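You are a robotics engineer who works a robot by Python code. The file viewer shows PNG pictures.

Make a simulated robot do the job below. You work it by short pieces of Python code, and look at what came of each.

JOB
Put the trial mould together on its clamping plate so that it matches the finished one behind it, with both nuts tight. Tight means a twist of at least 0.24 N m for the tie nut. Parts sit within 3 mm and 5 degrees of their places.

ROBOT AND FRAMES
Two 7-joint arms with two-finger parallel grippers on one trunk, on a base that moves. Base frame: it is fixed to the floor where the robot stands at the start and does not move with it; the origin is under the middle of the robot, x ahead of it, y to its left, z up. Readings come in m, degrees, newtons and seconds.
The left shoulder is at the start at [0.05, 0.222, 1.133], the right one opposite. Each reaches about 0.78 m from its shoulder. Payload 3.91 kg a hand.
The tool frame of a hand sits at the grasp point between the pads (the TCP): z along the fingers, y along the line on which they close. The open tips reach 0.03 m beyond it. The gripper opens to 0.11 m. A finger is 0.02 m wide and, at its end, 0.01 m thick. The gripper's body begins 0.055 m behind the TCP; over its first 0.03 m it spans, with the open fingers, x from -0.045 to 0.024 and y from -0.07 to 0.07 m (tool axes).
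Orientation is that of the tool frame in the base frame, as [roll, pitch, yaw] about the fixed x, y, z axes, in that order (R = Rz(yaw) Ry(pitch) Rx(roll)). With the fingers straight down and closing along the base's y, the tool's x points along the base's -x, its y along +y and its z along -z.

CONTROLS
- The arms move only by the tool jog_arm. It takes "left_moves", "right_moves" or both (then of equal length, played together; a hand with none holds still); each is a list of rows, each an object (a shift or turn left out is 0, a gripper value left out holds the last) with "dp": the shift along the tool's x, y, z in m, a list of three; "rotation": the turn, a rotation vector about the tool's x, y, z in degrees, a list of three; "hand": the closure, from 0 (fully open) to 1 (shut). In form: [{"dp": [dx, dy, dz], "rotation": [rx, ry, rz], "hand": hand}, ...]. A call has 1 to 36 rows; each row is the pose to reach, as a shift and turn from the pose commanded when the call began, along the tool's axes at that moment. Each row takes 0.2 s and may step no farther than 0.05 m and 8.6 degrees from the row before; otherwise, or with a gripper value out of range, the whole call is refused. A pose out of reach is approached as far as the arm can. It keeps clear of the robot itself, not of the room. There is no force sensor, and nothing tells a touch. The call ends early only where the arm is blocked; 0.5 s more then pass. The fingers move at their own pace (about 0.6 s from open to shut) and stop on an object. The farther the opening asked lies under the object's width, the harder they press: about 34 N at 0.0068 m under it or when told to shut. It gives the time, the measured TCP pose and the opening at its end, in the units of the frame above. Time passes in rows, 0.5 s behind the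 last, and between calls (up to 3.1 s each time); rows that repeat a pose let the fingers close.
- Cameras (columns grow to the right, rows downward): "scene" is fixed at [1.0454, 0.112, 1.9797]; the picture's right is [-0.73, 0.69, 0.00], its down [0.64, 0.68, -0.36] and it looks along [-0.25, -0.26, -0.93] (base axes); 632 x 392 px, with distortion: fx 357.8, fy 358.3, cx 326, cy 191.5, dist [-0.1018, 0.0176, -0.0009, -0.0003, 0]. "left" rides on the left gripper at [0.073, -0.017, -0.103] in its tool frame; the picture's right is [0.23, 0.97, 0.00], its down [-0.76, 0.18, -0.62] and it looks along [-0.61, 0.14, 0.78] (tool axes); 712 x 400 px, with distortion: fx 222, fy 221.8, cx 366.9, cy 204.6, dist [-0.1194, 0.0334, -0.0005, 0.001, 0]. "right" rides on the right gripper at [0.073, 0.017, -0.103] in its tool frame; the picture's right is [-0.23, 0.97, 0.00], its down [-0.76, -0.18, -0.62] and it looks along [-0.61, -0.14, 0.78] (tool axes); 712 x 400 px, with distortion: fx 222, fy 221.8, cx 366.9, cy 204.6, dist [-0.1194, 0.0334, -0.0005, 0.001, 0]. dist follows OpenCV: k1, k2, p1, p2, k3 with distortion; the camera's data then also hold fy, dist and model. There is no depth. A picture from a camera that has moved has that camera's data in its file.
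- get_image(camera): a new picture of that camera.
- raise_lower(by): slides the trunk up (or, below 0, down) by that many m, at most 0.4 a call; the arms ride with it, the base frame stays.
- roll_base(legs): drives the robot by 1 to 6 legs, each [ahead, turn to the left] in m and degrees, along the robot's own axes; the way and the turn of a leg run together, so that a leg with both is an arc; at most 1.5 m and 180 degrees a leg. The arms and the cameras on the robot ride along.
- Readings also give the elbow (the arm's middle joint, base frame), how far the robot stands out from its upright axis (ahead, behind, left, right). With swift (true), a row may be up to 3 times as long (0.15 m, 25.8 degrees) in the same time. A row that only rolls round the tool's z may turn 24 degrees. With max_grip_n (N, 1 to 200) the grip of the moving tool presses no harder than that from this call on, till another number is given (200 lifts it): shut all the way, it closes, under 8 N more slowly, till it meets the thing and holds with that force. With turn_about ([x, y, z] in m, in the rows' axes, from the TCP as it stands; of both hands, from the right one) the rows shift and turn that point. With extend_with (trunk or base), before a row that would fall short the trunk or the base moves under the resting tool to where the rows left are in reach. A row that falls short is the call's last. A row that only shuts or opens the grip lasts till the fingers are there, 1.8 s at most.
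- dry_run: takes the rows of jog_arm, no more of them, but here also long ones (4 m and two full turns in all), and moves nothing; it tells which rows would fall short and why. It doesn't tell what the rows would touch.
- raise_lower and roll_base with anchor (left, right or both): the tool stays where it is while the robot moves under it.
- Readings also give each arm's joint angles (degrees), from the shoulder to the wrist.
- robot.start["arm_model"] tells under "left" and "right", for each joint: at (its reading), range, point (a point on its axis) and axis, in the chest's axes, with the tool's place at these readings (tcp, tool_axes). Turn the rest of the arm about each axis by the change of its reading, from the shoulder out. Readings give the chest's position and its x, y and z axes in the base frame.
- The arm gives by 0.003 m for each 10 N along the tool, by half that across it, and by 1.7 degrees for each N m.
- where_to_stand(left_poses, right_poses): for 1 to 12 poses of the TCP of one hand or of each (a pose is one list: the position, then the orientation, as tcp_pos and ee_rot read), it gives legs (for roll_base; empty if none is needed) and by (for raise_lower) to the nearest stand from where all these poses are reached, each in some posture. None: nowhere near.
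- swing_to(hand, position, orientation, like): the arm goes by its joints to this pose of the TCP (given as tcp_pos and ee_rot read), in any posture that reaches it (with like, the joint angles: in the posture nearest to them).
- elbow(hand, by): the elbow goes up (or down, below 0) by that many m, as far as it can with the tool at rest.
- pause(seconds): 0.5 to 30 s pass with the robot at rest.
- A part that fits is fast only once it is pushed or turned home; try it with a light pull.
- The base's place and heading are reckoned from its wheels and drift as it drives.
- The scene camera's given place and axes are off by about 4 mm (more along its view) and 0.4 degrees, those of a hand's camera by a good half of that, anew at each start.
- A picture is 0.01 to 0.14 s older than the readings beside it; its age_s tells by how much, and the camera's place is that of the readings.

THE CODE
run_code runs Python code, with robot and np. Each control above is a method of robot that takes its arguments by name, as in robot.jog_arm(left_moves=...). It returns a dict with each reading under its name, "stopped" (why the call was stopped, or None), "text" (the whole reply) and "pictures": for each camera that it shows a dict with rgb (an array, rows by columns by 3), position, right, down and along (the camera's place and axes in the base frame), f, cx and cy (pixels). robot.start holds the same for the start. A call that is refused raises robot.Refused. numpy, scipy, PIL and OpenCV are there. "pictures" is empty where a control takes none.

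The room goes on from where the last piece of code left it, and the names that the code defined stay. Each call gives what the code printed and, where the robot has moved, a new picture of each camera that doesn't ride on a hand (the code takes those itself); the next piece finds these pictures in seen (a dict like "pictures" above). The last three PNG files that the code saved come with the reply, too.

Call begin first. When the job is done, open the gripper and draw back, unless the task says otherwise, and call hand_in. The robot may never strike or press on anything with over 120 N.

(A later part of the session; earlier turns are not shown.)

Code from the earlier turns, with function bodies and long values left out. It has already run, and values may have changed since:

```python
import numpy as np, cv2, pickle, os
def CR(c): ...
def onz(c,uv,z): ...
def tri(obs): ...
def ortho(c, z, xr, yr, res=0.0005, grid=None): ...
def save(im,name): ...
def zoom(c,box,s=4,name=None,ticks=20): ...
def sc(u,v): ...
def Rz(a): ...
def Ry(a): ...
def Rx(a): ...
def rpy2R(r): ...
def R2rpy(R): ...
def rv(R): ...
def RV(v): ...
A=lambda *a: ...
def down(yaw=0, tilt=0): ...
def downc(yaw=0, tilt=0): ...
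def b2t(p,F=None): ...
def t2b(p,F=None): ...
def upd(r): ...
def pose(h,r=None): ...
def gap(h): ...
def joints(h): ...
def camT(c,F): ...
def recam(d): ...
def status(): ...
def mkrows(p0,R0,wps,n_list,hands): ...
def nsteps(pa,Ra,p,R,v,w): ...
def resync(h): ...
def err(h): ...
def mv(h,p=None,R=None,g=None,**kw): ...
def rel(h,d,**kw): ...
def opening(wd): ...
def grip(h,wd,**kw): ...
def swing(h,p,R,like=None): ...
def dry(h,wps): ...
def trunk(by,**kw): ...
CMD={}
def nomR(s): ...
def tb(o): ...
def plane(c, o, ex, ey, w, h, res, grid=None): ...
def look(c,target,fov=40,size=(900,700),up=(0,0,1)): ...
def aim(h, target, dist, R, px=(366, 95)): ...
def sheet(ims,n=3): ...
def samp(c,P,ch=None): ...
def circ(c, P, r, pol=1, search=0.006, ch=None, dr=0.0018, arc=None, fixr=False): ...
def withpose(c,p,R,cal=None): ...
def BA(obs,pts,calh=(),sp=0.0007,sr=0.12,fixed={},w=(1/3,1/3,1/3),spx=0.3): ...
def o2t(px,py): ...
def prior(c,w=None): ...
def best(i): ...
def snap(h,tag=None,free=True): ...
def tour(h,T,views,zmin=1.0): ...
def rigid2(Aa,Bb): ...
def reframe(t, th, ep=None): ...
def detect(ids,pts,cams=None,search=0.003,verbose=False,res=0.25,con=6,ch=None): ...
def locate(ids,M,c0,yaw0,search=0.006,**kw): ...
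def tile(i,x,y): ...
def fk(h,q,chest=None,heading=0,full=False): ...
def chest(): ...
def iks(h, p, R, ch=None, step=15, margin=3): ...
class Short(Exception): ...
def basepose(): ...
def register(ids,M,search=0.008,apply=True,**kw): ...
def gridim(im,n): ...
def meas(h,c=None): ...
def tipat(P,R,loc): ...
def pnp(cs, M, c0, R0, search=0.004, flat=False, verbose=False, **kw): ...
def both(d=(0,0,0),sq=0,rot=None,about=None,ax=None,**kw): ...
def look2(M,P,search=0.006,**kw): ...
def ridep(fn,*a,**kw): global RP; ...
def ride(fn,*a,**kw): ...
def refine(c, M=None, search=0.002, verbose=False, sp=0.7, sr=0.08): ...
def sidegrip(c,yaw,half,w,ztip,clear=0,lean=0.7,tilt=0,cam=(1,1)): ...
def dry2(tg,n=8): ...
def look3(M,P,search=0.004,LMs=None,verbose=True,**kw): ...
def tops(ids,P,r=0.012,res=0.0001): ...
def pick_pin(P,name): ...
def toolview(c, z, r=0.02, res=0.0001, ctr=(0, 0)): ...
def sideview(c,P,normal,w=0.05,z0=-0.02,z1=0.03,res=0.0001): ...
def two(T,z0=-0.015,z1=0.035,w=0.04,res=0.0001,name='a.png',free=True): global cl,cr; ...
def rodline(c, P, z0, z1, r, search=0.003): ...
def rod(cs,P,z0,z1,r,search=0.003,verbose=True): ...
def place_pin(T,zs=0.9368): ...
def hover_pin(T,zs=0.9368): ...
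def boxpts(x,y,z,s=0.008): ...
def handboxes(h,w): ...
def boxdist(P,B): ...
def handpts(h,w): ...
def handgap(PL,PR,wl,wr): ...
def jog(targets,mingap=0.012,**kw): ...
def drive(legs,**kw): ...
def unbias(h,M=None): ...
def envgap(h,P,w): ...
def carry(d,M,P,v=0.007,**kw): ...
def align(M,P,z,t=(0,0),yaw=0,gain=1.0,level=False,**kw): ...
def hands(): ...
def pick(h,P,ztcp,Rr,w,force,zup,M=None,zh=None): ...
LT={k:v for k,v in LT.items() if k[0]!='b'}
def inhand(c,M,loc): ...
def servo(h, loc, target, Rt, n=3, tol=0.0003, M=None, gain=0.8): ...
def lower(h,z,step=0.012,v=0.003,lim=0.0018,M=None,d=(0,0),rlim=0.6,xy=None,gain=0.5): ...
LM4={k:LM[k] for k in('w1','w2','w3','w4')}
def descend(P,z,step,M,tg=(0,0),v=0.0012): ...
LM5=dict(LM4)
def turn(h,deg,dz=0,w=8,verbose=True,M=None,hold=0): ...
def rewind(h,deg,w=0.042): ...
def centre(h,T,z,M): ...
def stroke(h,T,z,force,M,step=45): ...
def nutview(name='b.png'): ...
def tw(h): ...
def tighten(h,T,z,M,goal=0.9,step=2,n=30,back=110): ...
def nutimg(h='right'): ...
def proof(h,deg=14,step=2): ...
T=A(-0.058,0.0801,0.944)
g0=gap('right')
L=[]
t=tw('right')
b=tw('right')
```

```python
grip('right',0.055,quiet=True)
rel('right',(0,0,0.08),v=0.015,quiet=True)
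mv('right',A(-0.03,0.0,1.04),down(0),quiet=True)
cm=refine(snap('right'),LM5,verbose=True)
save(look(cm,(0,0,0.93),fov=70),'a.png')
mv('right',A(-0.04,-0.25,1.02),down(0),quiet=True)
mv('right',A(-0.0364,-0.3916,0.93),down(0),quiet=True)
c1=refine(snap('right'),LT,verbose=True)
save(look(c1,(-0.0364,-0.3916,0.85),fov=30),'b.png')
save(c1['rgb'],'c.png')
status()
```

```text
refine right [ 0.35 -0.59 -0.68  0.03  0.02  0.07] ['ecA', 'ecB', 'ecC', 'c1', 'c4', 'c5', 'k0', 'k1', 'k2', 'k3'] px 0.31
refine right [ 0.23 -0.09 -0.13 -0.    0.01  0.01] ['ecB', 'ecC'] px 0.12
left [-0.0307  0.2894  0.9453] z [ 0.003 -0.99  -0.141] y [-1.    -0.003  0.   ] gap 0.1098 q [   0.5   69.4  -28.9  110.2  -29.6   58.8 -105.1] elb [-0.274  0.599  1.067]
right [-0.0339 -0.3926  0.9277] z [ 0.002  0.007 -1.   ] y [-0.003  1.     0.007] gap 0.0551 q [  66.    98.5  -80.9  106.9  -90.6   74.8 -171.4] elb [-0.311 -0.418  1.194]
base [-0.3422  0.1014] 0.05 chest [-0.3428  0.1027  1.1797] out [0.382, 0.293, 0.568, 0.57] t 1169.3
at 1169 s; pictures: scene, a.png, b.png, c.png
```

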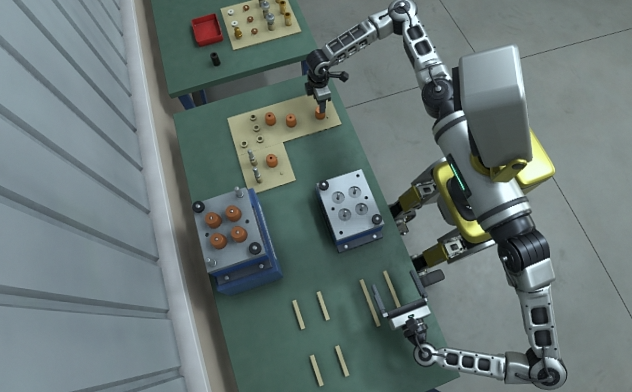

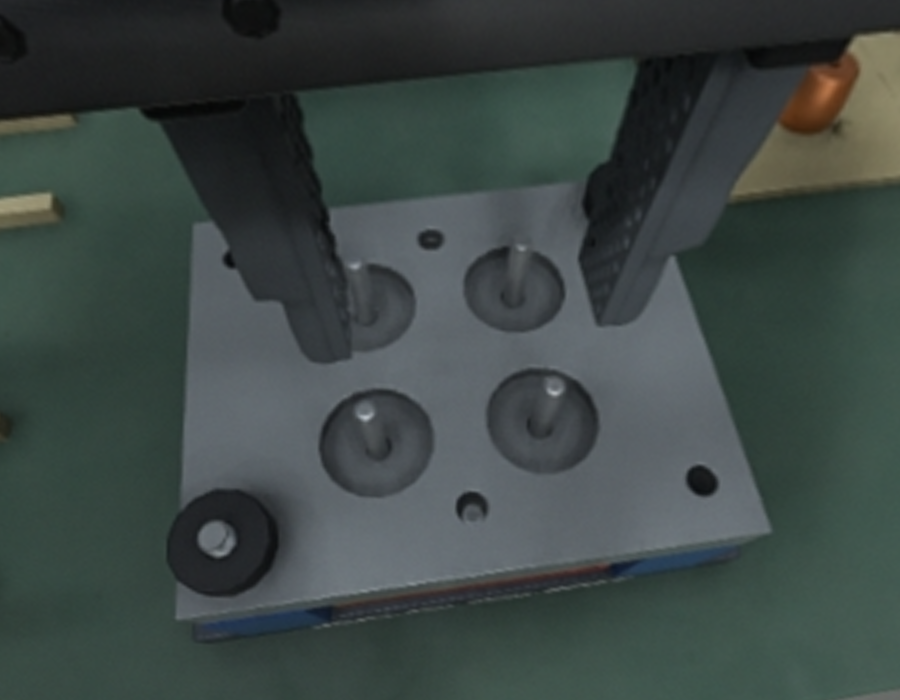

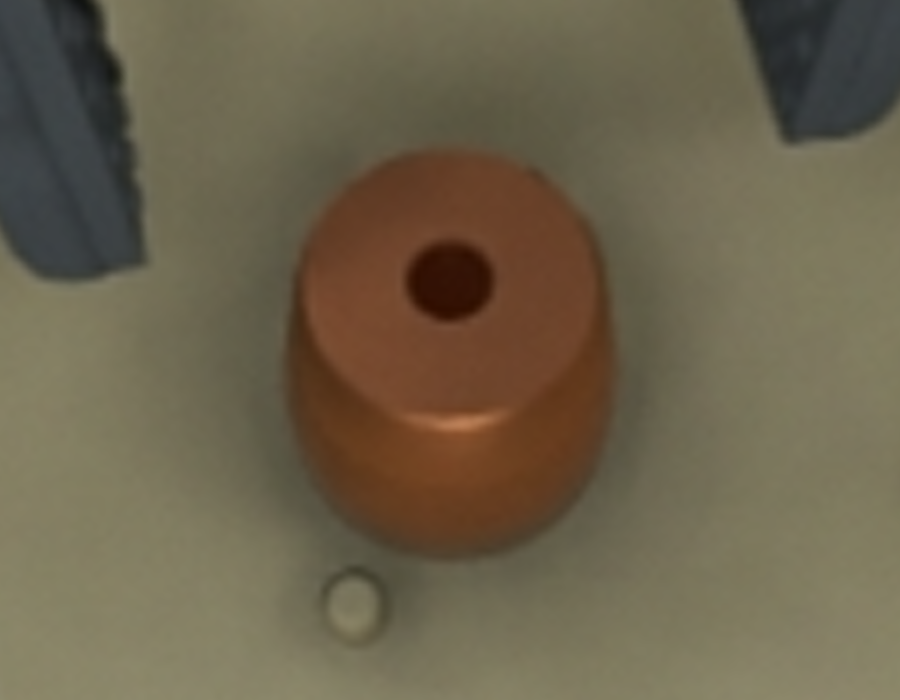

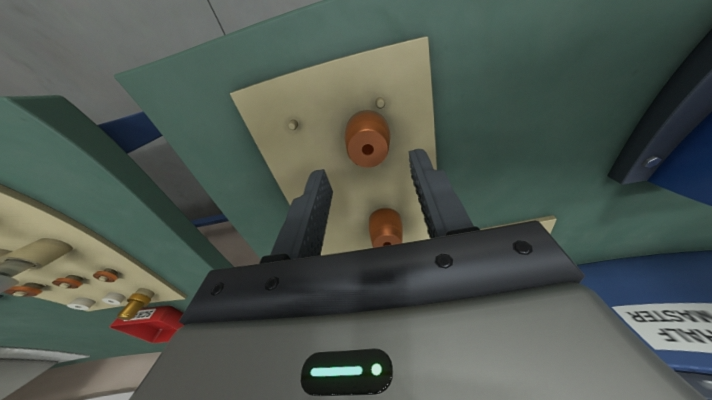

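```python
print(down(0,40)[:,2], down(-30,40)[:,2])
Rt=down(-35,50)
P=A(-0.0364,-0.3916,0.85)
dirh=Rz(-35)@A(1,0,0)
pt=P-dirh*0.075+A(0,0,0.085)
print(pt,Rt[:,2],pt+Rt@A(0.073,0.017,-0.103))
```

```text
[ 0.6428  0.     -0.766 ] [ 0.5567 -0.3214 -0.766 ]
[-0.0978 -0.3486  0.935 ] [ 0.6275 -0.4394 -0.6428] [-0.1912 -0.2625  0.9453]
at 1169 s; pictures: none, as the robot has not moved
```

```python
mv('right',A(-0.05,-0.38,0.96),down(-35,0),quiet=True)
pt=P-dirh*0.03+A(0,0,0.068)
mv('right',pt,Rt,quiet=True)
c2=refine(snap('right'),LT,verbose=True)
im=look(c2,P,fov=24)
save(im,'a.png')
n=c2['position']-P;n[2]=0;n/=np.linalg.norm(n)
save(sideview(c2,A(P[0],P[1],0.829),n,0.07,-0.015,0.055,0.0001),'b.png')
status()
```

```text
refine right [ 0.07 -0.17  0.44 -0.   -0.   -0.  ] ['ecC'] px 0.06
left [-0.0305  0.2895  0.9451] z [ 0.001 -0.99  -0.139] y [-1.    -0.001  0.001] gap 0.1098 q [   1.2   69.6  -29.9  110.   -29.2   58.7 -105.7] elb [-0.272  0.6    1.068]
right [-0.0576 -0.3747  0.9158] z [ 0.632 -0.433 -0.643] y [0.571 0.821 0.008] gap 0.0551 q [ 130.4  146.7 -142.   137.  -163.8   59.1 -134.7] elb [-0.466 -0.293  1.012]
base [-0.3422  0.1014] 0.05 chest [-0.3422  0.1031  1.1814] out [0.382, 0.293, 0.568, 0.526] t 1173.2
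at 1173 s; pictures: scene, a.png, b.png
```

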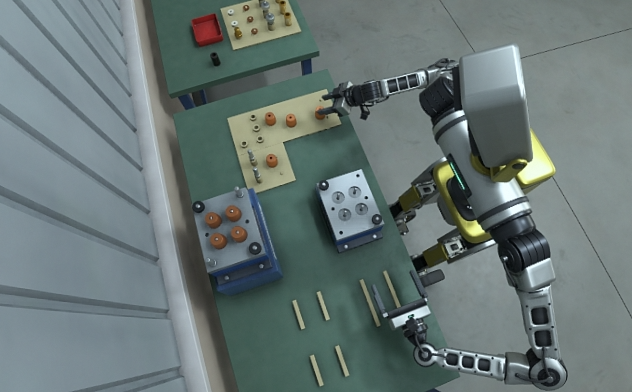

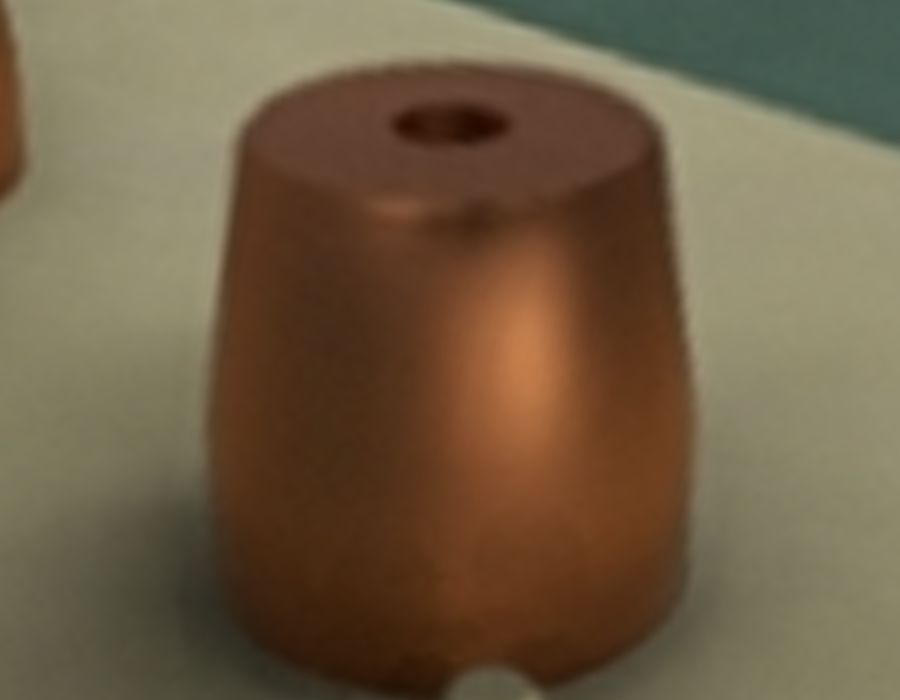

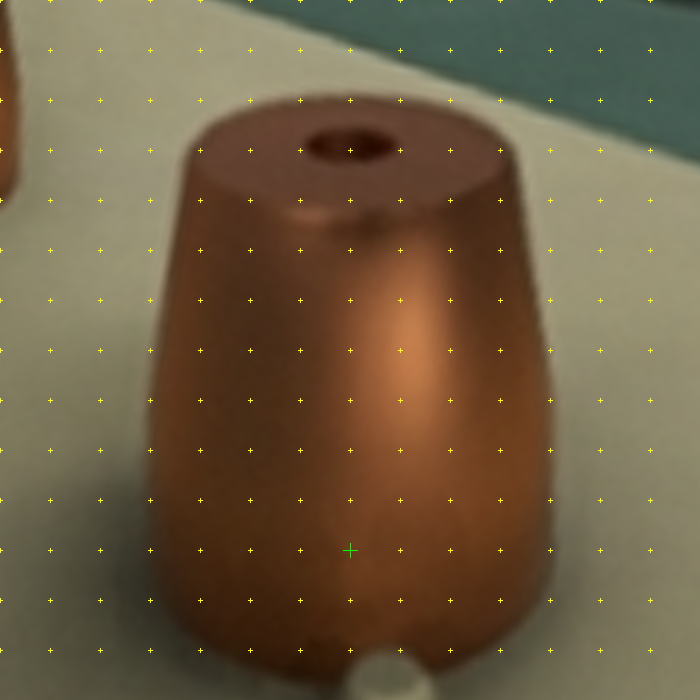

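```python
mv('right',A(-0.05,-0.38,0.96),down(-35,0),quiet=True)
status()
off,zp=pick('right',LT['ecC'],0.868,down(-35),0.056,25,0.93,M=LT,zh=0.935)
for M_ in (LT,LM4,LM5): M_.pop('ecC',None)
c=snap('right',free=False)
save(toolview(c,zp-0.8694,0.03),'a.png');save(c['rgb'],'b.png')
```

```text
left [-0.0306  0.2893  0.9454] z [ 0.003 -0.99  -0.141] y [-1.    -0.003  0.   ] gap 0.1098 q [   1.1   69.8  -29.7  110.3  -29.    58.6 -105.5] elb [-0.271  0.603  1.07 ]
right [-0.0477 -0.3805  0.9582] z [ 0.004  0.003 -1.   ] y [0.574 0.819 0.005] gap 0.0551 q [ 122.2  104.7 -122.1  112.6  -97.4   92.  -134.9] elb [-0.337 -0.412  1.138]
base [-0.3422  0.1014] 0.05 chest [-0.3416  0.1032  1.1791] out [0.382, 0.293, 0.568, 0.571] t 1175.3
offset [-3.1  1.1 -1.1]
right at [-0.0346 -0.3909  0.8671] err mm [ 4.3 -0.2 -3.8] deg [ 0.3 -0.1 -0.2] gap 0.0395 elb z 1.16
part in tool [-0.4  0.2  0. ] TCP z 0.868
right at [-0.0347 -0.3922  0.9275] err mm [ 1.7 -0.6 -2.5] deg [ 0.3 -0.1 -0.2] gap 0.0395 elb z 1.16
at 1182 s; pictures: scene, a.png, b.png
```

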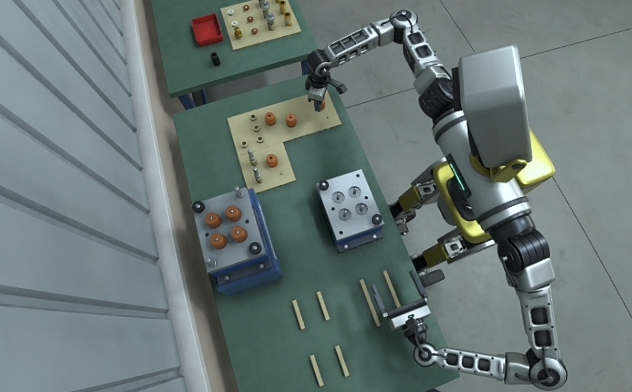

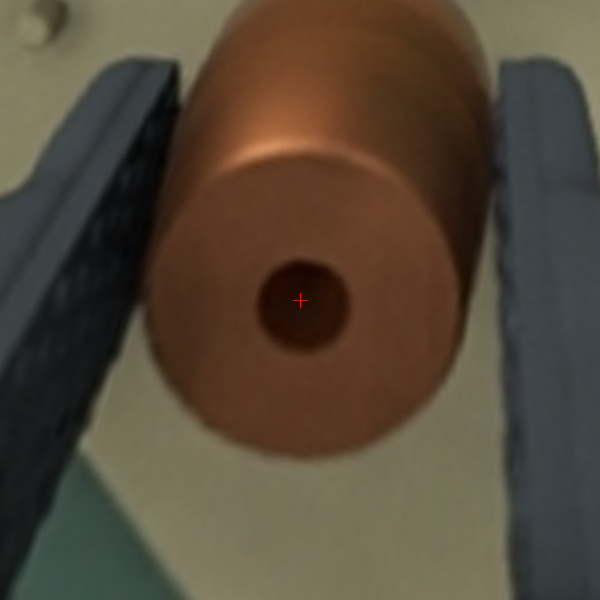

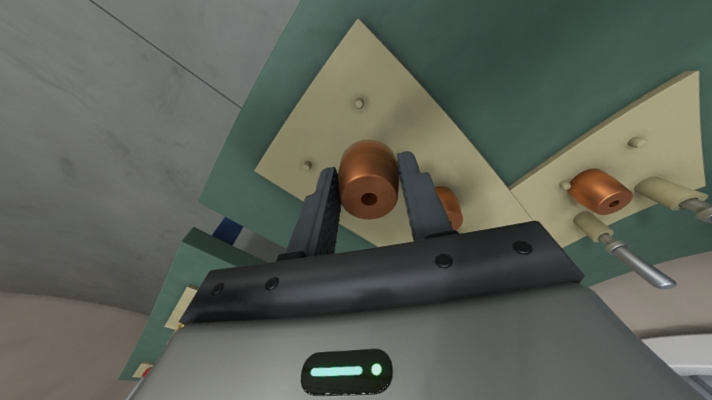

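```python
mv('right',A(-0.0364,-0.3916,1.03),down(-35),v=0.03,quiet=True)
mv('right',A(0.075,-0.03,1.03),down(0),v=0.03,quiet=True)
unbias('right',LM5)
cr=refine(snap('right'),LM5,verbose=True);cl=refine(snap('left'),LM5,verbose=True)
save(look(cr,(0,0,0.93),fov=60),'a.png');save(look(cl,(0,0,0.95),fov=35),'b.png')
print(cl['position'])
status()
```

```text
unbias right [ 2.   1.9 -1.1] [ 0.07 -0.1   0.26]
refine right [-0.03  0.12 -0.52 -0.02 -0.02  0.  ] ['ecA', 'ecB', 'ecD', 'c0', 'c1', 'k0', 'k1', 'tF'] px 0.46
refine: nothing
[-0.0165  0.3799  1.031 ]
left [-0.0306  0.2891  0.9455] z [-0.001 -0.99  -0.143] y [-1.     0.001  0.001] gap 0.1098 q [   1.2   70.   -29.6  110.4  -29.    58.5 -105.4] elb [-0.271  0.603  1.07 ]
right [ 0.0766 -0.0283  1.0289] z [ 0.002  0.002 -1.   ] y [-0.004  1.     0.002] gap 0.0395 q [ 109.2   37.  -106.   106.7  -76.6   81.7 -113.6] elb [-0.056 -0.285  1.251]
base [-0.3422  0.1014] 0.05 chest [-0.3431  0.102   1.179 ] out [0.464, 0.293, 0.568, 0.451] t 1186.5
at 1186 s; pictures: scene, a.png, b.png
```

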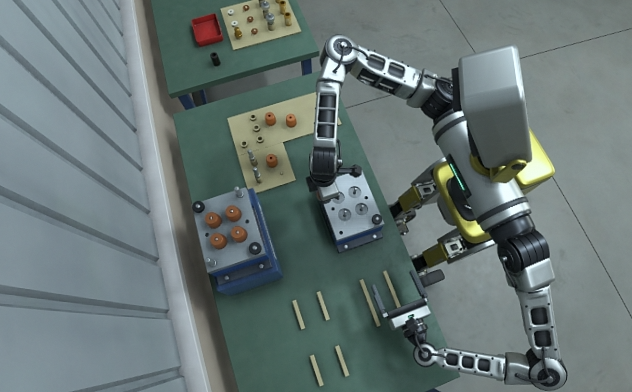

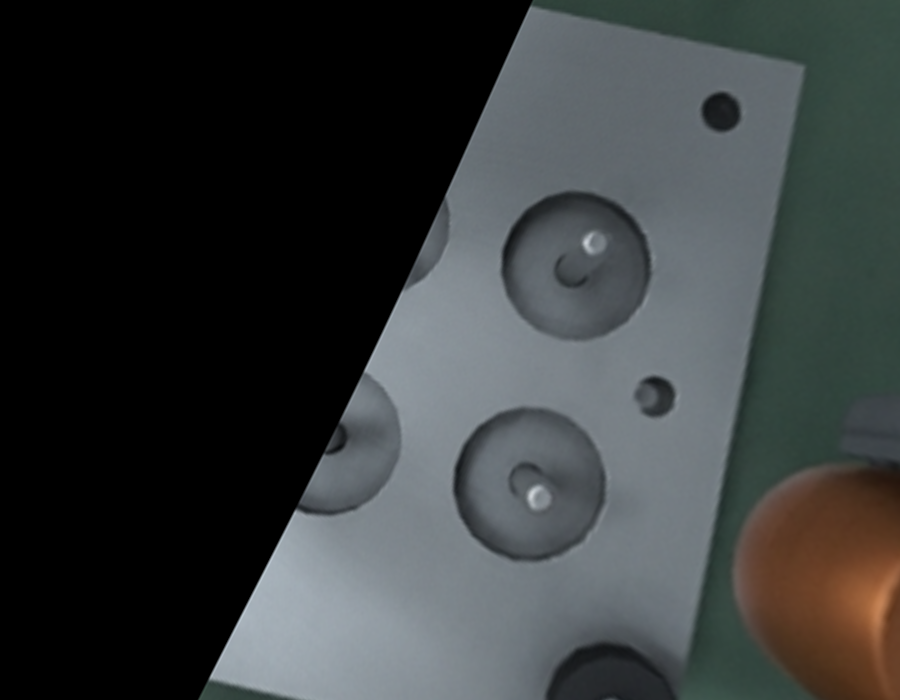

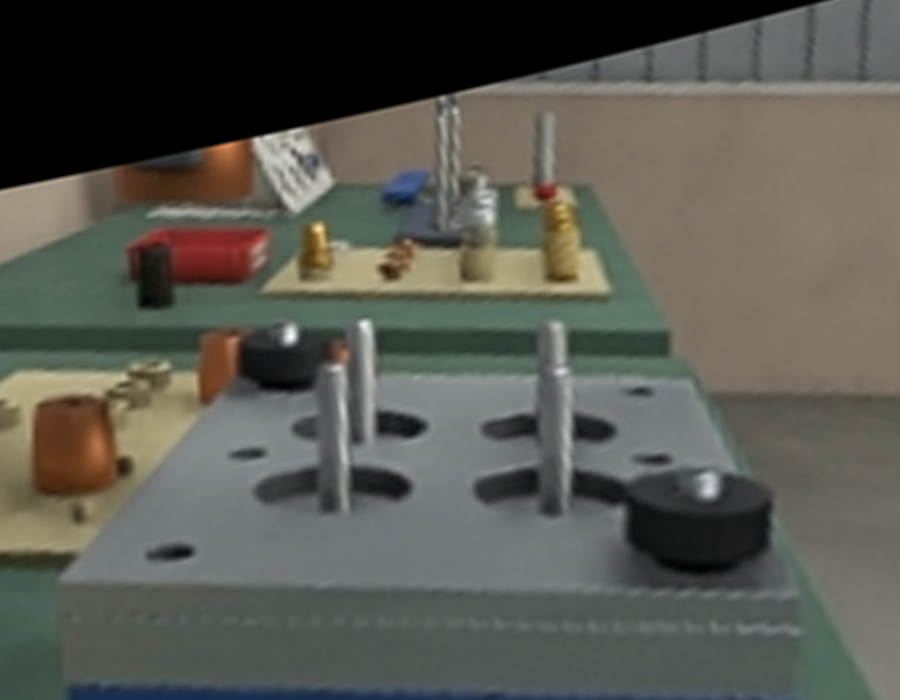

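```python
PK={'k0':(0.028,0.030),'k1':(0.028,-0.030),'k2':(-0.028,0.030),'k3':(-0.028,-0.030)}
ims=[]
for c in (cr,cm):
    row=[]
    for n,(u,v) in PK.items():
        P=A(u,v,0.953)
        f=circ(c,P,0.003,-1,0.002,dr=0.001)
        if f: print(n,((onz(c,[f['uv']],0.953)[0]-P)*1e3).round(2),round(f['r']*1e3,2),round(f['res'],2),round(f['con'],1))
        im=plane(c,P+A(0.008,0.008,0),(0,-1,0),(-1,0,0),0.016,0.016,0.00008)[:200,:200].copy()
        cv2.drawMarker(im,(100,100),(255,0,0),0,15,1);cv2.circle(im,(100,100),50,(0,255,0),1);row.append(im)
    ims.append(np.hstack(row))
save(np.vstack(ims),'a.png')
```

```text
k0 [-0.43 -0.03  0.  ] 2.62 0.06 51.6
k1 [-0.95  0.25  0.  ] 2.62 0.06 57.7
k0 [-0.56  0.45  0.  ] 2.8 0.13 23.6
k1 [-0.83  0.64  0.  ] 2.61 0.39 8.3
k2 [-0.1   1.02  0.  ] 3.12 0.18 29.8
k3 [-0.37  0.72  0.  ] 3.25 0.09 33.1
at 1186 s; pictures: a.png
```

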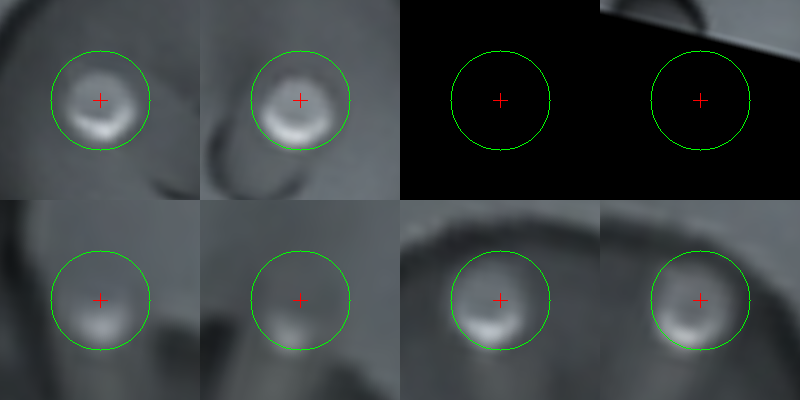

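```python
def coreloc(zp):
    c=snap('right',free=False);zt=zp-0.8694
    P=c['p']+c['R']@A(0,0,zt);f=circ(c,P,0.0045,1,0.003,dr=0.0015)
    Q=onz(c,[f['uv']],P[2])[0];l=c['R'].T@(Q-c['p']);print('bore in tool',(l*1e3).round(2),round(f['r']*1e3,2));return l
l=coreloc(zp)
loc=A(l[0],l[1]*0.5,zp-0.829)
K=A(0.0277,-0.0297)
mv('right',A(K[0],K[1],1.005),down(0),v=0.015,quiet=True)
c=servo('right',loc,A(*K,0.957),down(0),n=3,M=LM5)
cl=snap('left');save(sideview(cl,A(*K,0.953),(0,1,0),0.07,-0.04,0.03,0.0001),'a.png')
```

```text
bore in tool [-0.63  0.32 -1.43] 4.62
 servo err mm [ 0.83 -1.8   9.75] deg [ 0.08 -0.27 -0.14]
 servo err mm [ 0.51 -0.6  -0.71] deg [ 0.02 -0.18 -0.12]
 servo err mm [-0.5  -0.18  0.3 ] deg [ 0.21  0.28 -0.08]
 servo err mm [ 0.15  0.87 -0.09] deg [ 0.04 -0.17  0.44]
at 1190 s; pictures: scene, a.png
```

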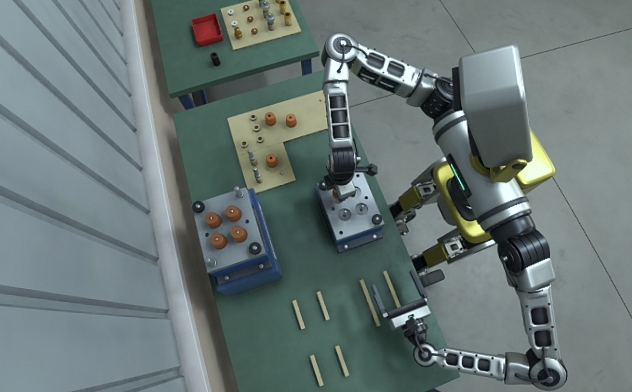

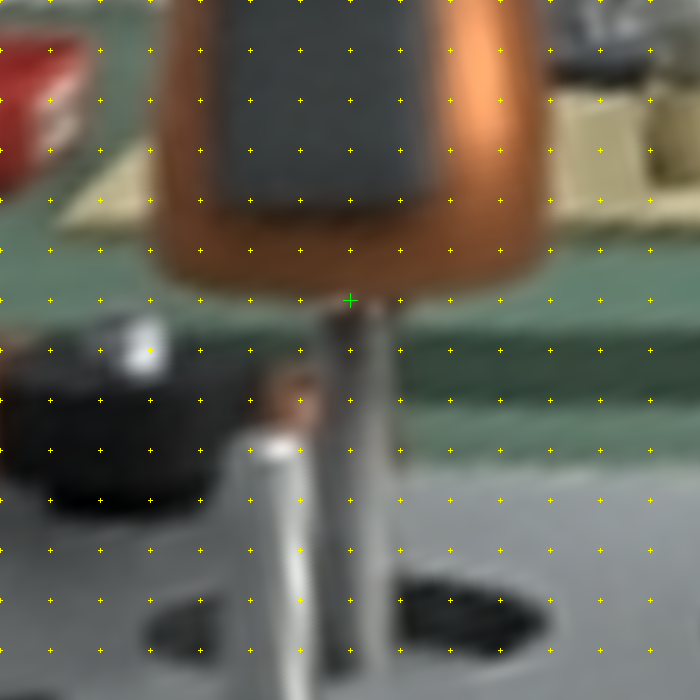

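```python
ok=lower('right',0.985,step=0.002,v=0.0015,M=LM5,lim=0.0015,d=(-0.0005,-0.0006))
if ok: ok=lower('right',0.963,step=0.006,v=0.003,M=LM5,lim=0.0015,xy=K+A(-0.0006+0.0002,0))
cl=snap('left');save(sideview(cl,A(*K,0.9213),(0,1,0),0.07,-0.015,0.055,0.0001),'a.png')
```

```text
TCP [ 0.027  -0.0302  0.994 ] defl [ 0.4 -2.1  0.3] [ 0.3  -0.29  0.16]
 TCP [ 0.0273 -0.0303  0.9923] defl [ 0.7 -2.3  0.6] [ 0.29 -0.29  0.11]
 TCP [ 0.0267 -0.0301  0.9899] defl [ 0.1 -2.   0.2] [ 0.27 -0.24  0.13]
 TCP [ 0.0268 -0.0303  0.9879] defl [ 0.2 -2.2  0.3] [ 0.28 -0.22  0.12]
 TCP [ 0.0273 -0.0294  0.9853] defl [ 0.6 -1.3 -0.4] [ 0.28 -0.22  0.11]
 TCP [ 0.0275 -0.0295  0.9843] defl [ 0.8 -1.5 -0.5] [ 0.27 -0.22  0.13]
 TCP [ 0.0264 -0.0304  0.9785] defl [-0.1 -2.2 -0.3] [ 0.31 -0.38  0.15]
 TCP [ 0.0279 -0.0307  0.9729] defl [ 0.9 -2.9  0.1] [ 0.26 -0.28  0.13]
 TCP [ 0.0273 -0.0291  0.9658] defl [ 0.7 -1.6 -1. ] [ 0.27 -0.28  0.16]
 TCP [ 0.0267 -0.0289  0.9632] defl [ 0.  -1.1 -0.4] [ 0.25 -0.27  0.1 ]
at 1197 s; pictures: scene, a.png
```

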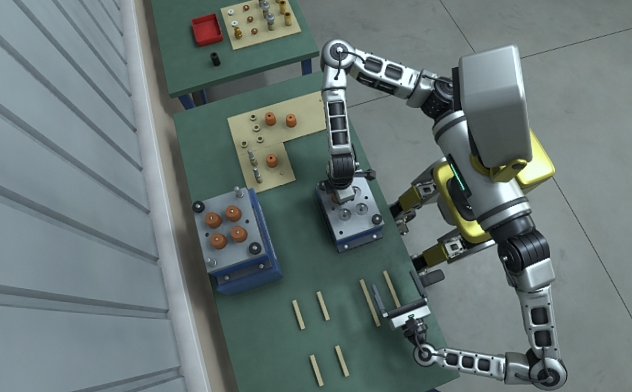

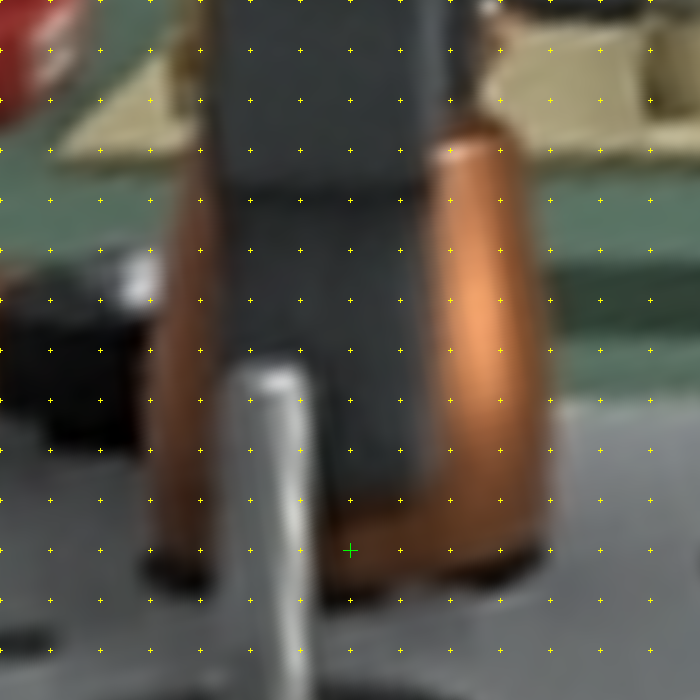

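```python
ok=lower('right',0.9505,step=0.0015,v=0.0015,M=LM5,lim=0.002,xy=(0.0275,-0.0299))
l=coreloc(zp)
cl=snap('left');save(sideview(cl,A(*K,0.9213),(0,1,0),0.07,-0.015,0.055,0.0001),'a.png')
```

```text
TCP [ 0.0268 -0.029   0.962 ] defl [-0.3 -0.9 -0.1] [ 0.27 -0.25  0.11]
 TCP [ 0.0275 -0.0303  0.9608] defl [ 0.1 -1.8  0.2] [ 0.26 -0.25  0.13]
 TCP [ 0.027  -0.0302  0.9586] defl [-0.4 -1.9 -0.5] [ 0.27 -0.29  0.12]
 TCP [ 0.027  -0.0303  0.9574] defl [-0.6 -2.2 -0.2] [ 0.3  -0.3   0.14]
 TCP [ 0.0276 -0.0295  0.956 ] defl [-0.3 -1.6 -0.1] [ 0.25 -0.22  0.12]
 TCP [ 0.0279 -0.0297  0.9542] defl [ 0.  -1.5 -0.4] [ 0.3  -0.26  0.1 ]
 TCP [ 0.028  -0.0297  0.9529] defl [ 0.4 -1.5 -0.2] [ 0.26 -0.22  0.11]
 TCP [ 0.028  -0.0298  0.9518] defl [ 0.6 -1.4  0.2] [ 0.3  -0.28  0.15]
 TCP [ 0.0279 -0.0304  0.9518] defl [ 0.8 -2.   0.9] [ 0.46 -0.32  0.1 ]
bore in tool [-0.61  0.32 -1.43] 4.67
at 1203 s; pictures: scene, a.png
```

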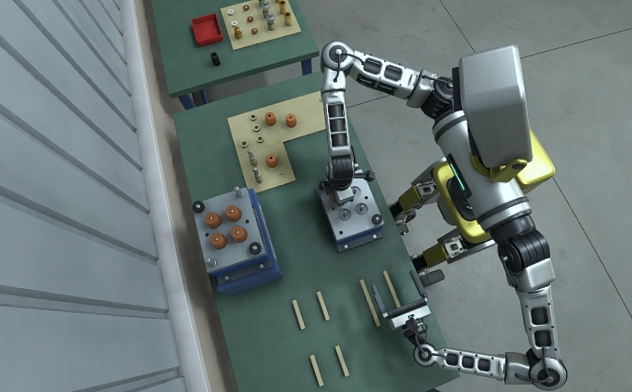

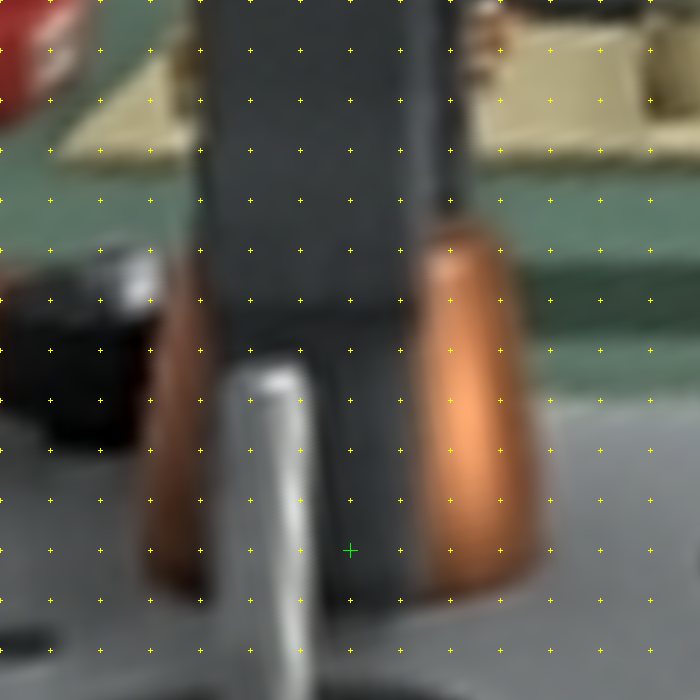

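```python
def coretop(c,K,z=0.9533):
    f=circ(c,A(*K,z),0.0155,-1,0.003,dr=0.0012)
    return f
rel('right',(0,0,0.001),v=0.002,quiet=True)
grip('right',0.047,quiet=True)
rel('right',(0,0,0.003),v=0.003,quiet=True)
c0_=refine(snap('right',free=False),LM5);print(c0_['p'])
mv('right',g=1.0,max_grip_n=25,quiet=True);print(gap('right'))
ok=lower('right',0.949,step=0.001,v=0.0015,M=LM5,lim=0.003,rlim=0.8)
c1_=refine(snap('right',free=False),LM5)
b=(c0_['p']-CMD['right'][0])
rel('right',(0,0,0.003),v=0.003,quiet=True)
grip('right',0.047,quiet=True)
c2_=refine(snap('right',free=False),LM5);print(c2_['p'])
def topim(c,K,z=0.9533,r=0.025):
    im=plane(c,A(K[0]+r,K[1]+r,z),(0,-1,0),(-1,0,0),2*r,2*r,0.000125)[:400,:400].copy()
    cv2.drawMarker(im,(200,200),(0,255,0),0,15,1);cv2.circle(im,(200,200),int(0.0155/0.000125),(0,255,0),1);return im
K1=(0.0282,-0.0298)
save(np.hstack([topim(c,K1) for c in (c0_,c1_,c2_)]),'a.png')
```

```text
[ 0.0277 -0.0305  0.9551]
0.0395
 TCP [ 0.0277 -0.0303  0.9552] defl [ 0.5 -1.9  1.2] [ 0.28 -0.32  0.1 ]
 TCP [ 0.0276 -0.0304  0.9551] defl [ 0.4 -2.   2.2] [ 0.27 -0.49  0.09]
 TCP [ 0.0276 -0.0305  0.9551] defl [ 0.4 -2.1  3.2] [ 0.27 -0.58  0.1 ]
 TCP [ 0.0276 -0.0305  0.9551] defl [ 0.4 -2.1  4.2] [ 0.27 -0.5   0.1 ]
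contact
[ 0.0266 -0.0301  0.954 ]
at 1209 s; pictures: scene, a.png
```

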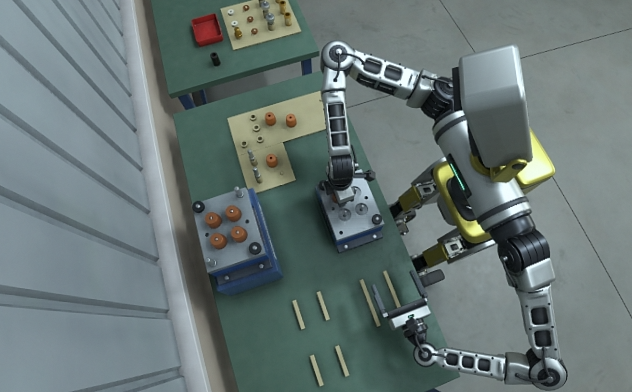

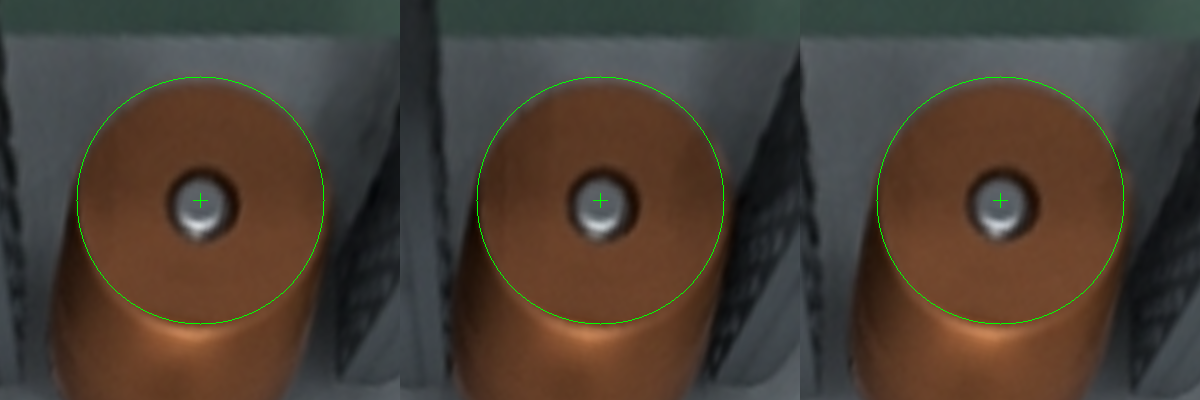

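```python
LM5.pop('k1',None)
rel('right',(0,0,0.02),v=0.008,quiet=True)
rel('right',(0,0,0.045),v=0.02,quiet=True)
def fetch_core(name,K,yaw=-35):
    global zp,loc
    P=LT[name]
    mv('right',A(P[0],P[1],1.02),down(yaw),opening(0.056),v=0.035,quiet=True)
    mv('right',A(P[0],P[1],0.935),down(yaw),quiet=True)
    unbias('right',LT)
    off,zp=pick('right',P,0.870,down(yaw),0.056,25,0.93,M=LT,zh=0.92)
    for M_ in (LT,LM4,LM5): M_.pop(name,None)
    l=coreloc(zp);loc=A(l[0],l[1]*0.5,zp-0.8292)
    mv('right',A(P[0],P[1],1.025),down(yaw),v=0.03,quiet=True)
    mv('right',A(K[0],K[1],1.02),down(0),v=0.03,quiet=True)
    unbias('right',LM5);coreloc(zp)
    mv('right',A(K[0],K[1],1.003),down(0),v=0.01,quiet=True)
    c=servo('right',loc,A(*K,0.957),down(0),n=4,tol=0.0005,M=LM5)
    cl=snap('left');save(sideview(cl,A(*K,0.953),(0,1,0),0.07,-0.04,0.03,0.0001),'a.png')
    refine(snap('right'),LM5,verbose=True)
K=A(-0.0283,-0.0293)
fetch_core('ecA',K)
status()
```

```text
unbias right [ 1.6 -2.8 -0.1] [-0.05 -0.28 -0.16]
offset [ 0.9 -1.2 -4.1]
right at [ 0.1464 -0.4282  0.8703] err mm [-1.2  1.3  0.4] deg [ 0.1  0.2 -0.3] gap 0.038 elb z 1.16
part in tool [-0.8  0.4 -0. ] TCP z 0.8694
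right at [ 0.1446 -0.4295  0.9298] err mm [-2.2 -0.9 -0.2] deg [ 0.1  0.  -0.3] gap 0.038 elb z 1.18
bore in tool [-1.08  0.2   0.02] 4.63
unbias right [-2.9 -2.5  1.2] [ 0.33 -0.08 -0.08]
bore in tool [-1.1   0.18  0.02] 4.63
 servo err mm [0.46 1.53 6.57] deg [-0.16  0.11 -0.09]
 servo err mm [ 0.98  0.37 -0.82] deg [-0.17  0.13 -0.15]
 servo err mm [-0.33 -0.55 -0.95] deg [ 0.4  -0.08  0.4 ]
 servo err mm [-0.04  0.27  0.31] deg [-0.03  0.12 -0.04]
refine right [ 0.21 -0.27 -1.02 -0.03  0.01 -0.02] ['ecB', 'c0', 'c4', 'c5', 'k0', 'k2', 'k3'] px 0.2
left [-0.0315  0.2894  0.9455] z [ 0.001 -0.99  -0.141] y [-1.    -0.001  0.001] gap 0.1098 q [   1.2   69.1  -30.2  109.4  -29.6   58.9 -106. ] elb [-0.273  0.6    1.07 ]
right [-0.0301 -0.0287  0.9977] z [-0.002 -0.    -1.   ] y [-0.001  1.     0.   ] gap 0.038 q [ 105.2   43.5 -105.5  131.4  -84.9   79.2  -93.9] elb [-0.071 -0.309  1.243]
base [-0.3422  0.1014] 0.05 chest [-0.3425  0.102   1.1863] out [0.382, 0.293, 0.567, 0.478] t 1228.8
at 1229 s; pictures: scene, a.png
```

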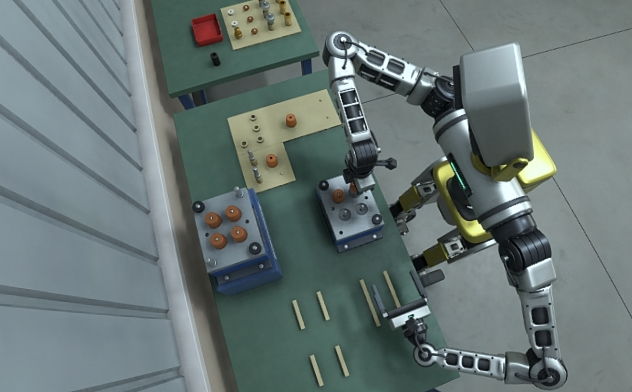

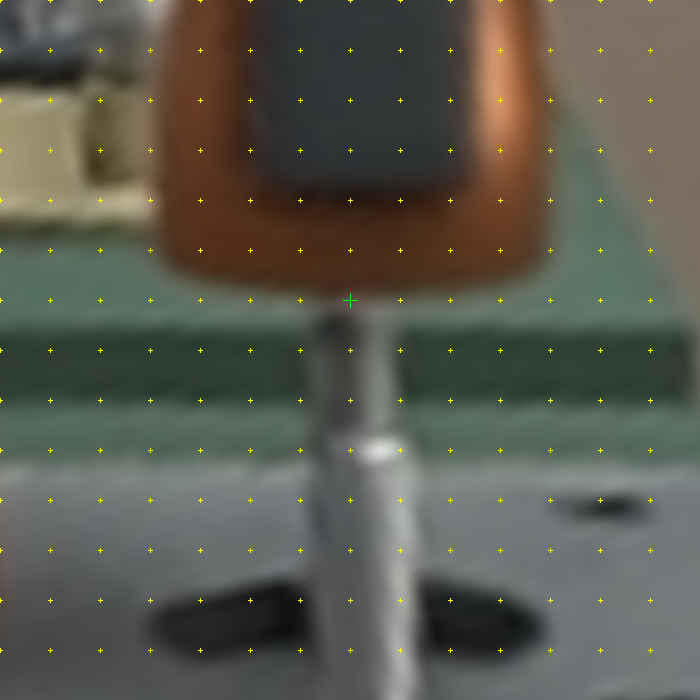

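```python
def seat_core(kn,K):
    Kc=A(LM5[kn][:2]);h=loc[2];o=(down(0)@loc)[:2]
    ok=lower('right',0.947+h,step=0.002,v=0.0015,M=LM5,lim=0.0018)
    LM5.pop(kn)
    if ok: ok=lower('right',0.9235+h,step=0.006,v=0.003,M=LM5,lim=0.0018,xy=(K+Kc)/2-o)
    if ok: ok=lower('right',0.908+h,step=0.0017,v=0.0015,M=LM5,lim=0.0028,rlim=0.8,xy=(K+Kc)/2-o)
    c=refine(snap('right',free=False),LM5);print('core bottom z %.4f'%(c['p'][2]-h))
    cl=snap('left');save(np.hstack([cv2.resize(sideview(cl,A(*K,0.9213),(0,1,0),0.07,-0.015,0.055,0.0001),(400,400)),topim(c,Kc)]),'a.png')
seat_core('k3',K)
```

```text
TCP [-0.0291 -0.0292  0.9958] defl [ 0.2  1.2 -0.4] [0.02 0.26 0.07]
 TCP [-0.0288 -0.0294  0.9935] defl [ 0.5  0.9 -0.7] [0.05 0.27 0.09]
 TCP [-0.0286 -0.0289  0.9919] defl [ 0.7  1.4 -0.3] [0.04 0.17 0.07]
 TCP [-0.0286 -0.0301  0.9888] defl [ 0.7  0.3 -1.4] [0.03 0.25 0.08]
 TCP [-0.0283 -0.0298  0.9876] defl [ 0.9  0.5 -0.6] [0.05 0.25 0.07]
 TCP [-0.0285 -0.0292  0.9875] defl [ 0.7  1.1 -0.3] [0.03 0.22 0.07]
 TCP [-0.0293 -0.0293  0.9812] defl [ 0.3  1.2 -0.7] [0.02 0.18 0.08]
 TCP [-0.0292 -0.0295  0.9757] defl [ 0.3  1.2 -0.2] [0.03 0.28 0.07]
 TCP [-0.0287 -0.0295  0.9698] defl [ 0.7  1.2 -0. ] [0.03 0.19 0.12]
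 TCP [-0.0297 -0.0294  0.963 ] defl [-0.   1.3 -1.1] [-0.    0.27  0.09]
 TCP [-0.0296 -0.0294  0.9619] defl [-0.2  1.4 -0.5] [0.03 0.25 0.09]
 TCP [-0.0285 -0.0289  0.9599] defl [ 0.6  2.  -0.7] [0.04 0.21 0.06]
 TCP [-0.0286 -0.0299  0.9583] defl [ 0.9  1.4 -0.7] [0.05 0.27 0.07]
 TCP [-0.0289 -0.0295  0.9572] defl [ 0.8  1.5 -0.1] [-0.05  0.05  0.03]
 TCP [-0.029  -0.0297  0.9553] defl [ 0.9  1.4 -0.3] [0.04 0.16 0.06]
 TCP [-0.0289 -0.0294  0.9536] defl [ 1.   1.7 -0.2] [-0.01  0.13  0.08]
 TCP [-0.029  -0.0291  0.9531] defl [1.  2.  0.9] [0.01 0.14 0.07]
 TCP [-0.029  -0.0291  0.953 ] defl [1.1 2.2 2.6] [ 0.13  0.12 -0.03]
contact
core bottom z 0.9128
at 1243 s; pictures: scene, a.png
```

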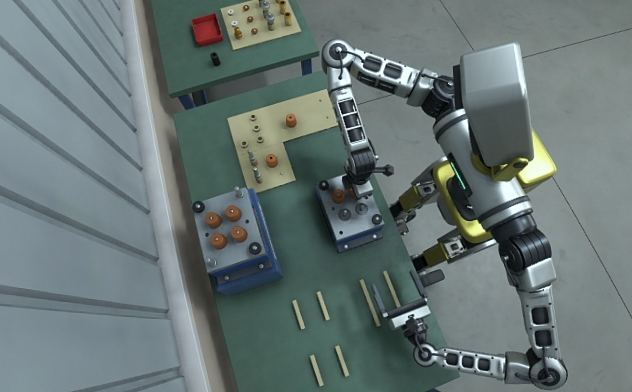

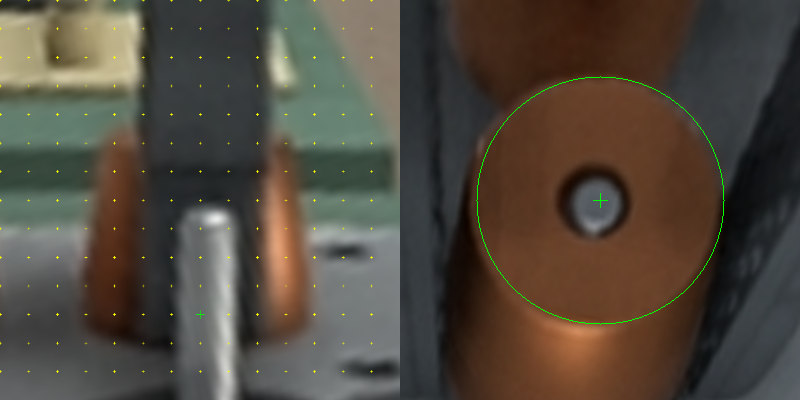

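```python
def let_go(w=0.047):
    rel('right',(0,0,0.0022),v=0.003,quiet=True)
    grip('right',w,quiet=True)
    rel('right',(0,0,0.02),v=0.008,quiet=True)
    rel('right',(0,0,0.045),v=0.02,quiet=True)
let_go()
K=A(0.0277,0.0301)
fetch_core('ecB',K)
status()
```

```text
unbias right [0.7 1.4 1. ] [-0.01 -0.06  0.23]
offset [-1.3 -0.  -3.2]
right at [ 0.0763 -0.3956  0.8703] err mm [ 0.9  0.2 -0.5] deg [-0.1 -0.1 -0.2] gap 0.039 elb z 1.17
part in tool [-0.5  0.2  0. ] TCP z 0.8702
right at [ 0.0767 -0.395   0.9306] err mm [0.3 0.8 0.6] deg [-0.1  0.1 -0.4] gap 0.0394 elb z 1.18
bore in tool [-0.55  0.21  0.82] 4.63
unbias right [ 1.3  2.7 -1.2] [-0.04  0.13 -0.02]
bore in tool [-0.56  0.19  0.82] 4.59
 servo err mm [ 1.5  -0.31  4.8 ] deg [ 0.11  0.08 -0.01]
 servo err mm [-0.02 -1.21  0.74] deg [ 0.1   0.11 -0.02]
 servo err mm [-0.07  0.51 -0.36] deg [0.12 0.12 0.04]
 servo err mm [ 0.49  0.16 -0.38] deg [-0.08 -0.35  0.04]
 servo err mm [-0.49  0.45  0.65] deg [-0.04 -0.39  0.03]
refine right [ 0.31 -0.59 -0.37  0.01 -0.02  0.05] ['ecD', 'c0', 'c4', 'c5', 'k0', 'k2', 'tF'] px 0.36
left [-0.0316  0.2892  0.9455] z [ 0.001 -0.99  -0.141] y [-1.    -0.001  0.001] gap 0.1098 q [   1.2   69.   -30.2  109.3  -29.6   58.9 -106. ] elb [-0.275  0.6    1.07 ]
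right [0.0258 0.0314 0.9989] z [ 0.007  0.    -1.   ] y [-0.001  1.    -0.   ] gap 0.0394 q [ 97.8  30.2 -98.  114.4 -85.9  83.6 -96.3] elb [-0.024 -0.25   1.217]
base [-0.3422  0.1014] 0.05 chest [-0.3429  0.1018  1.1854] out [0.413, 0.293, 0.567, 0.414] t 1262.7
at 1263 s; pictures: scene, a.png
```

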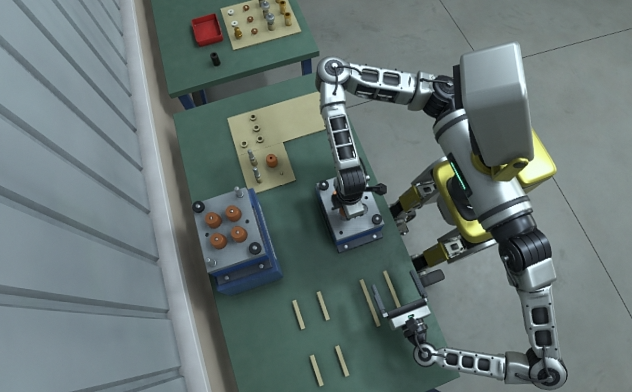

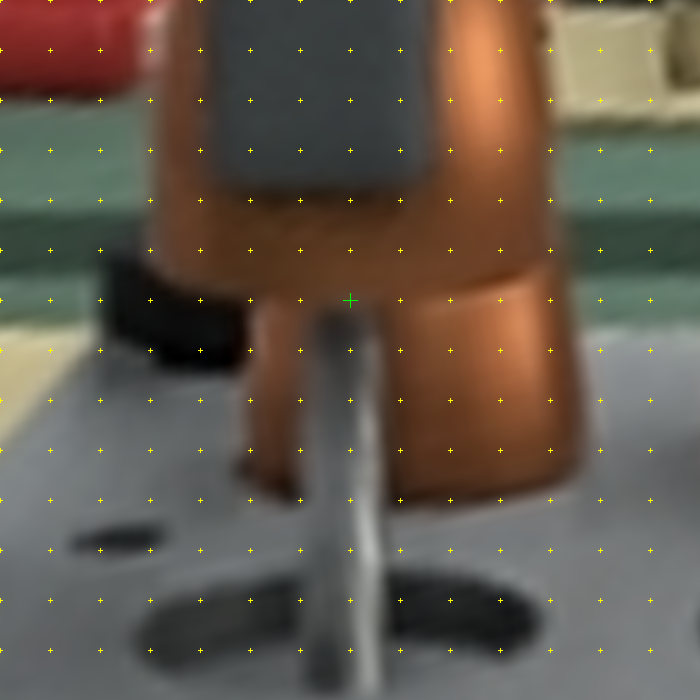

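```python
seat_core('k0',K)
```

```text
TCP [0.0262 0.0302 0.997 ] defl [ 0.  -0.7  0.8] [-0.06 -0.03  0.02]
 TCP [0.0265 0.0301 0.9944] defl [ 0.3 -0.8  0.2] [-0.06 -0.04  0.05]
 TCP [0.0268 0.03   0.9925] defl [ 0.6 -0.9  0.3] [-0.08 -0.04  0.02]
 TCP [0.0267 0.029  0.991 ] defl [ 0.5 -1.9  0.8] [-0.02 -0.05  0.01]
 TCP [0.0263 0.0302 0.9884] defl [ 0.1 -0.7  0.2] [-0.05 -0.05  0.07]
 TCP [0.0264 0.0303 0.9881] defl [ 0.2 -0.7  0.6] [-0.08  0.01  0.07]
 TCP [0.027  0.0302 0.9816] defl [ 0.4 -0.6 -0. ] [-0.05 -0.07  0.02]
 TCP [0.0274 0.0301 0.976 ] defl [ 0.6 -0.6  0.4] [-0.07 -0.    0.06]
 TCP [0.0273 0.0298 0.9695] defl [ 0.5 -0.9 -0.1] [-0.07  0.02  0.04]
 TCP [0.0274 0.0289 0.9639] defl [ 0.5 -1.9 -0. ] [-0.   -0.05  0.05]
 TCP [0.0277 0.0295 0.9616] defl [ 0.7 -1.7 -0.6] [-0.07 -0.    0.04]
 TCP [0.0275 0.0306 0.9605] defl [ 0.6 -0.9 -0.1] [-0.09 -0.09  0.04]
 TCP [0.0275 0.0298 0.9592] defl [ 0.7 -1.4  0.3] [-0.07 -0.06  0.01]
 TCP [0.0276 0.0305 0.957 ] defl [ 0.7 -0.9 -0.2] [-0.06 -0.01  0.06]
 TCP [0.0277 0.0302 0.9558] defl [ 0.9 -1.   0.4] [-0.09  0.01  0.  ]
 TCP [0.0276 0.0301 0.9541] defl [ 0.9 -1.   0.3] [-0.09 -0.13 -0.02]
 TCP [0.0276 0.03   0.954 ] defl [ 0.9 -1.   2. ] [ 0.08 -0.01 -0.01]
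 TCP [0.0275 0.03   0.954 ] defl [ 0.9 -1.   3.7] [ 0.13 -0.09 -0.01]
contact
core bottom z 0.9130
at 1276 s; pictures: scene, a.png
```

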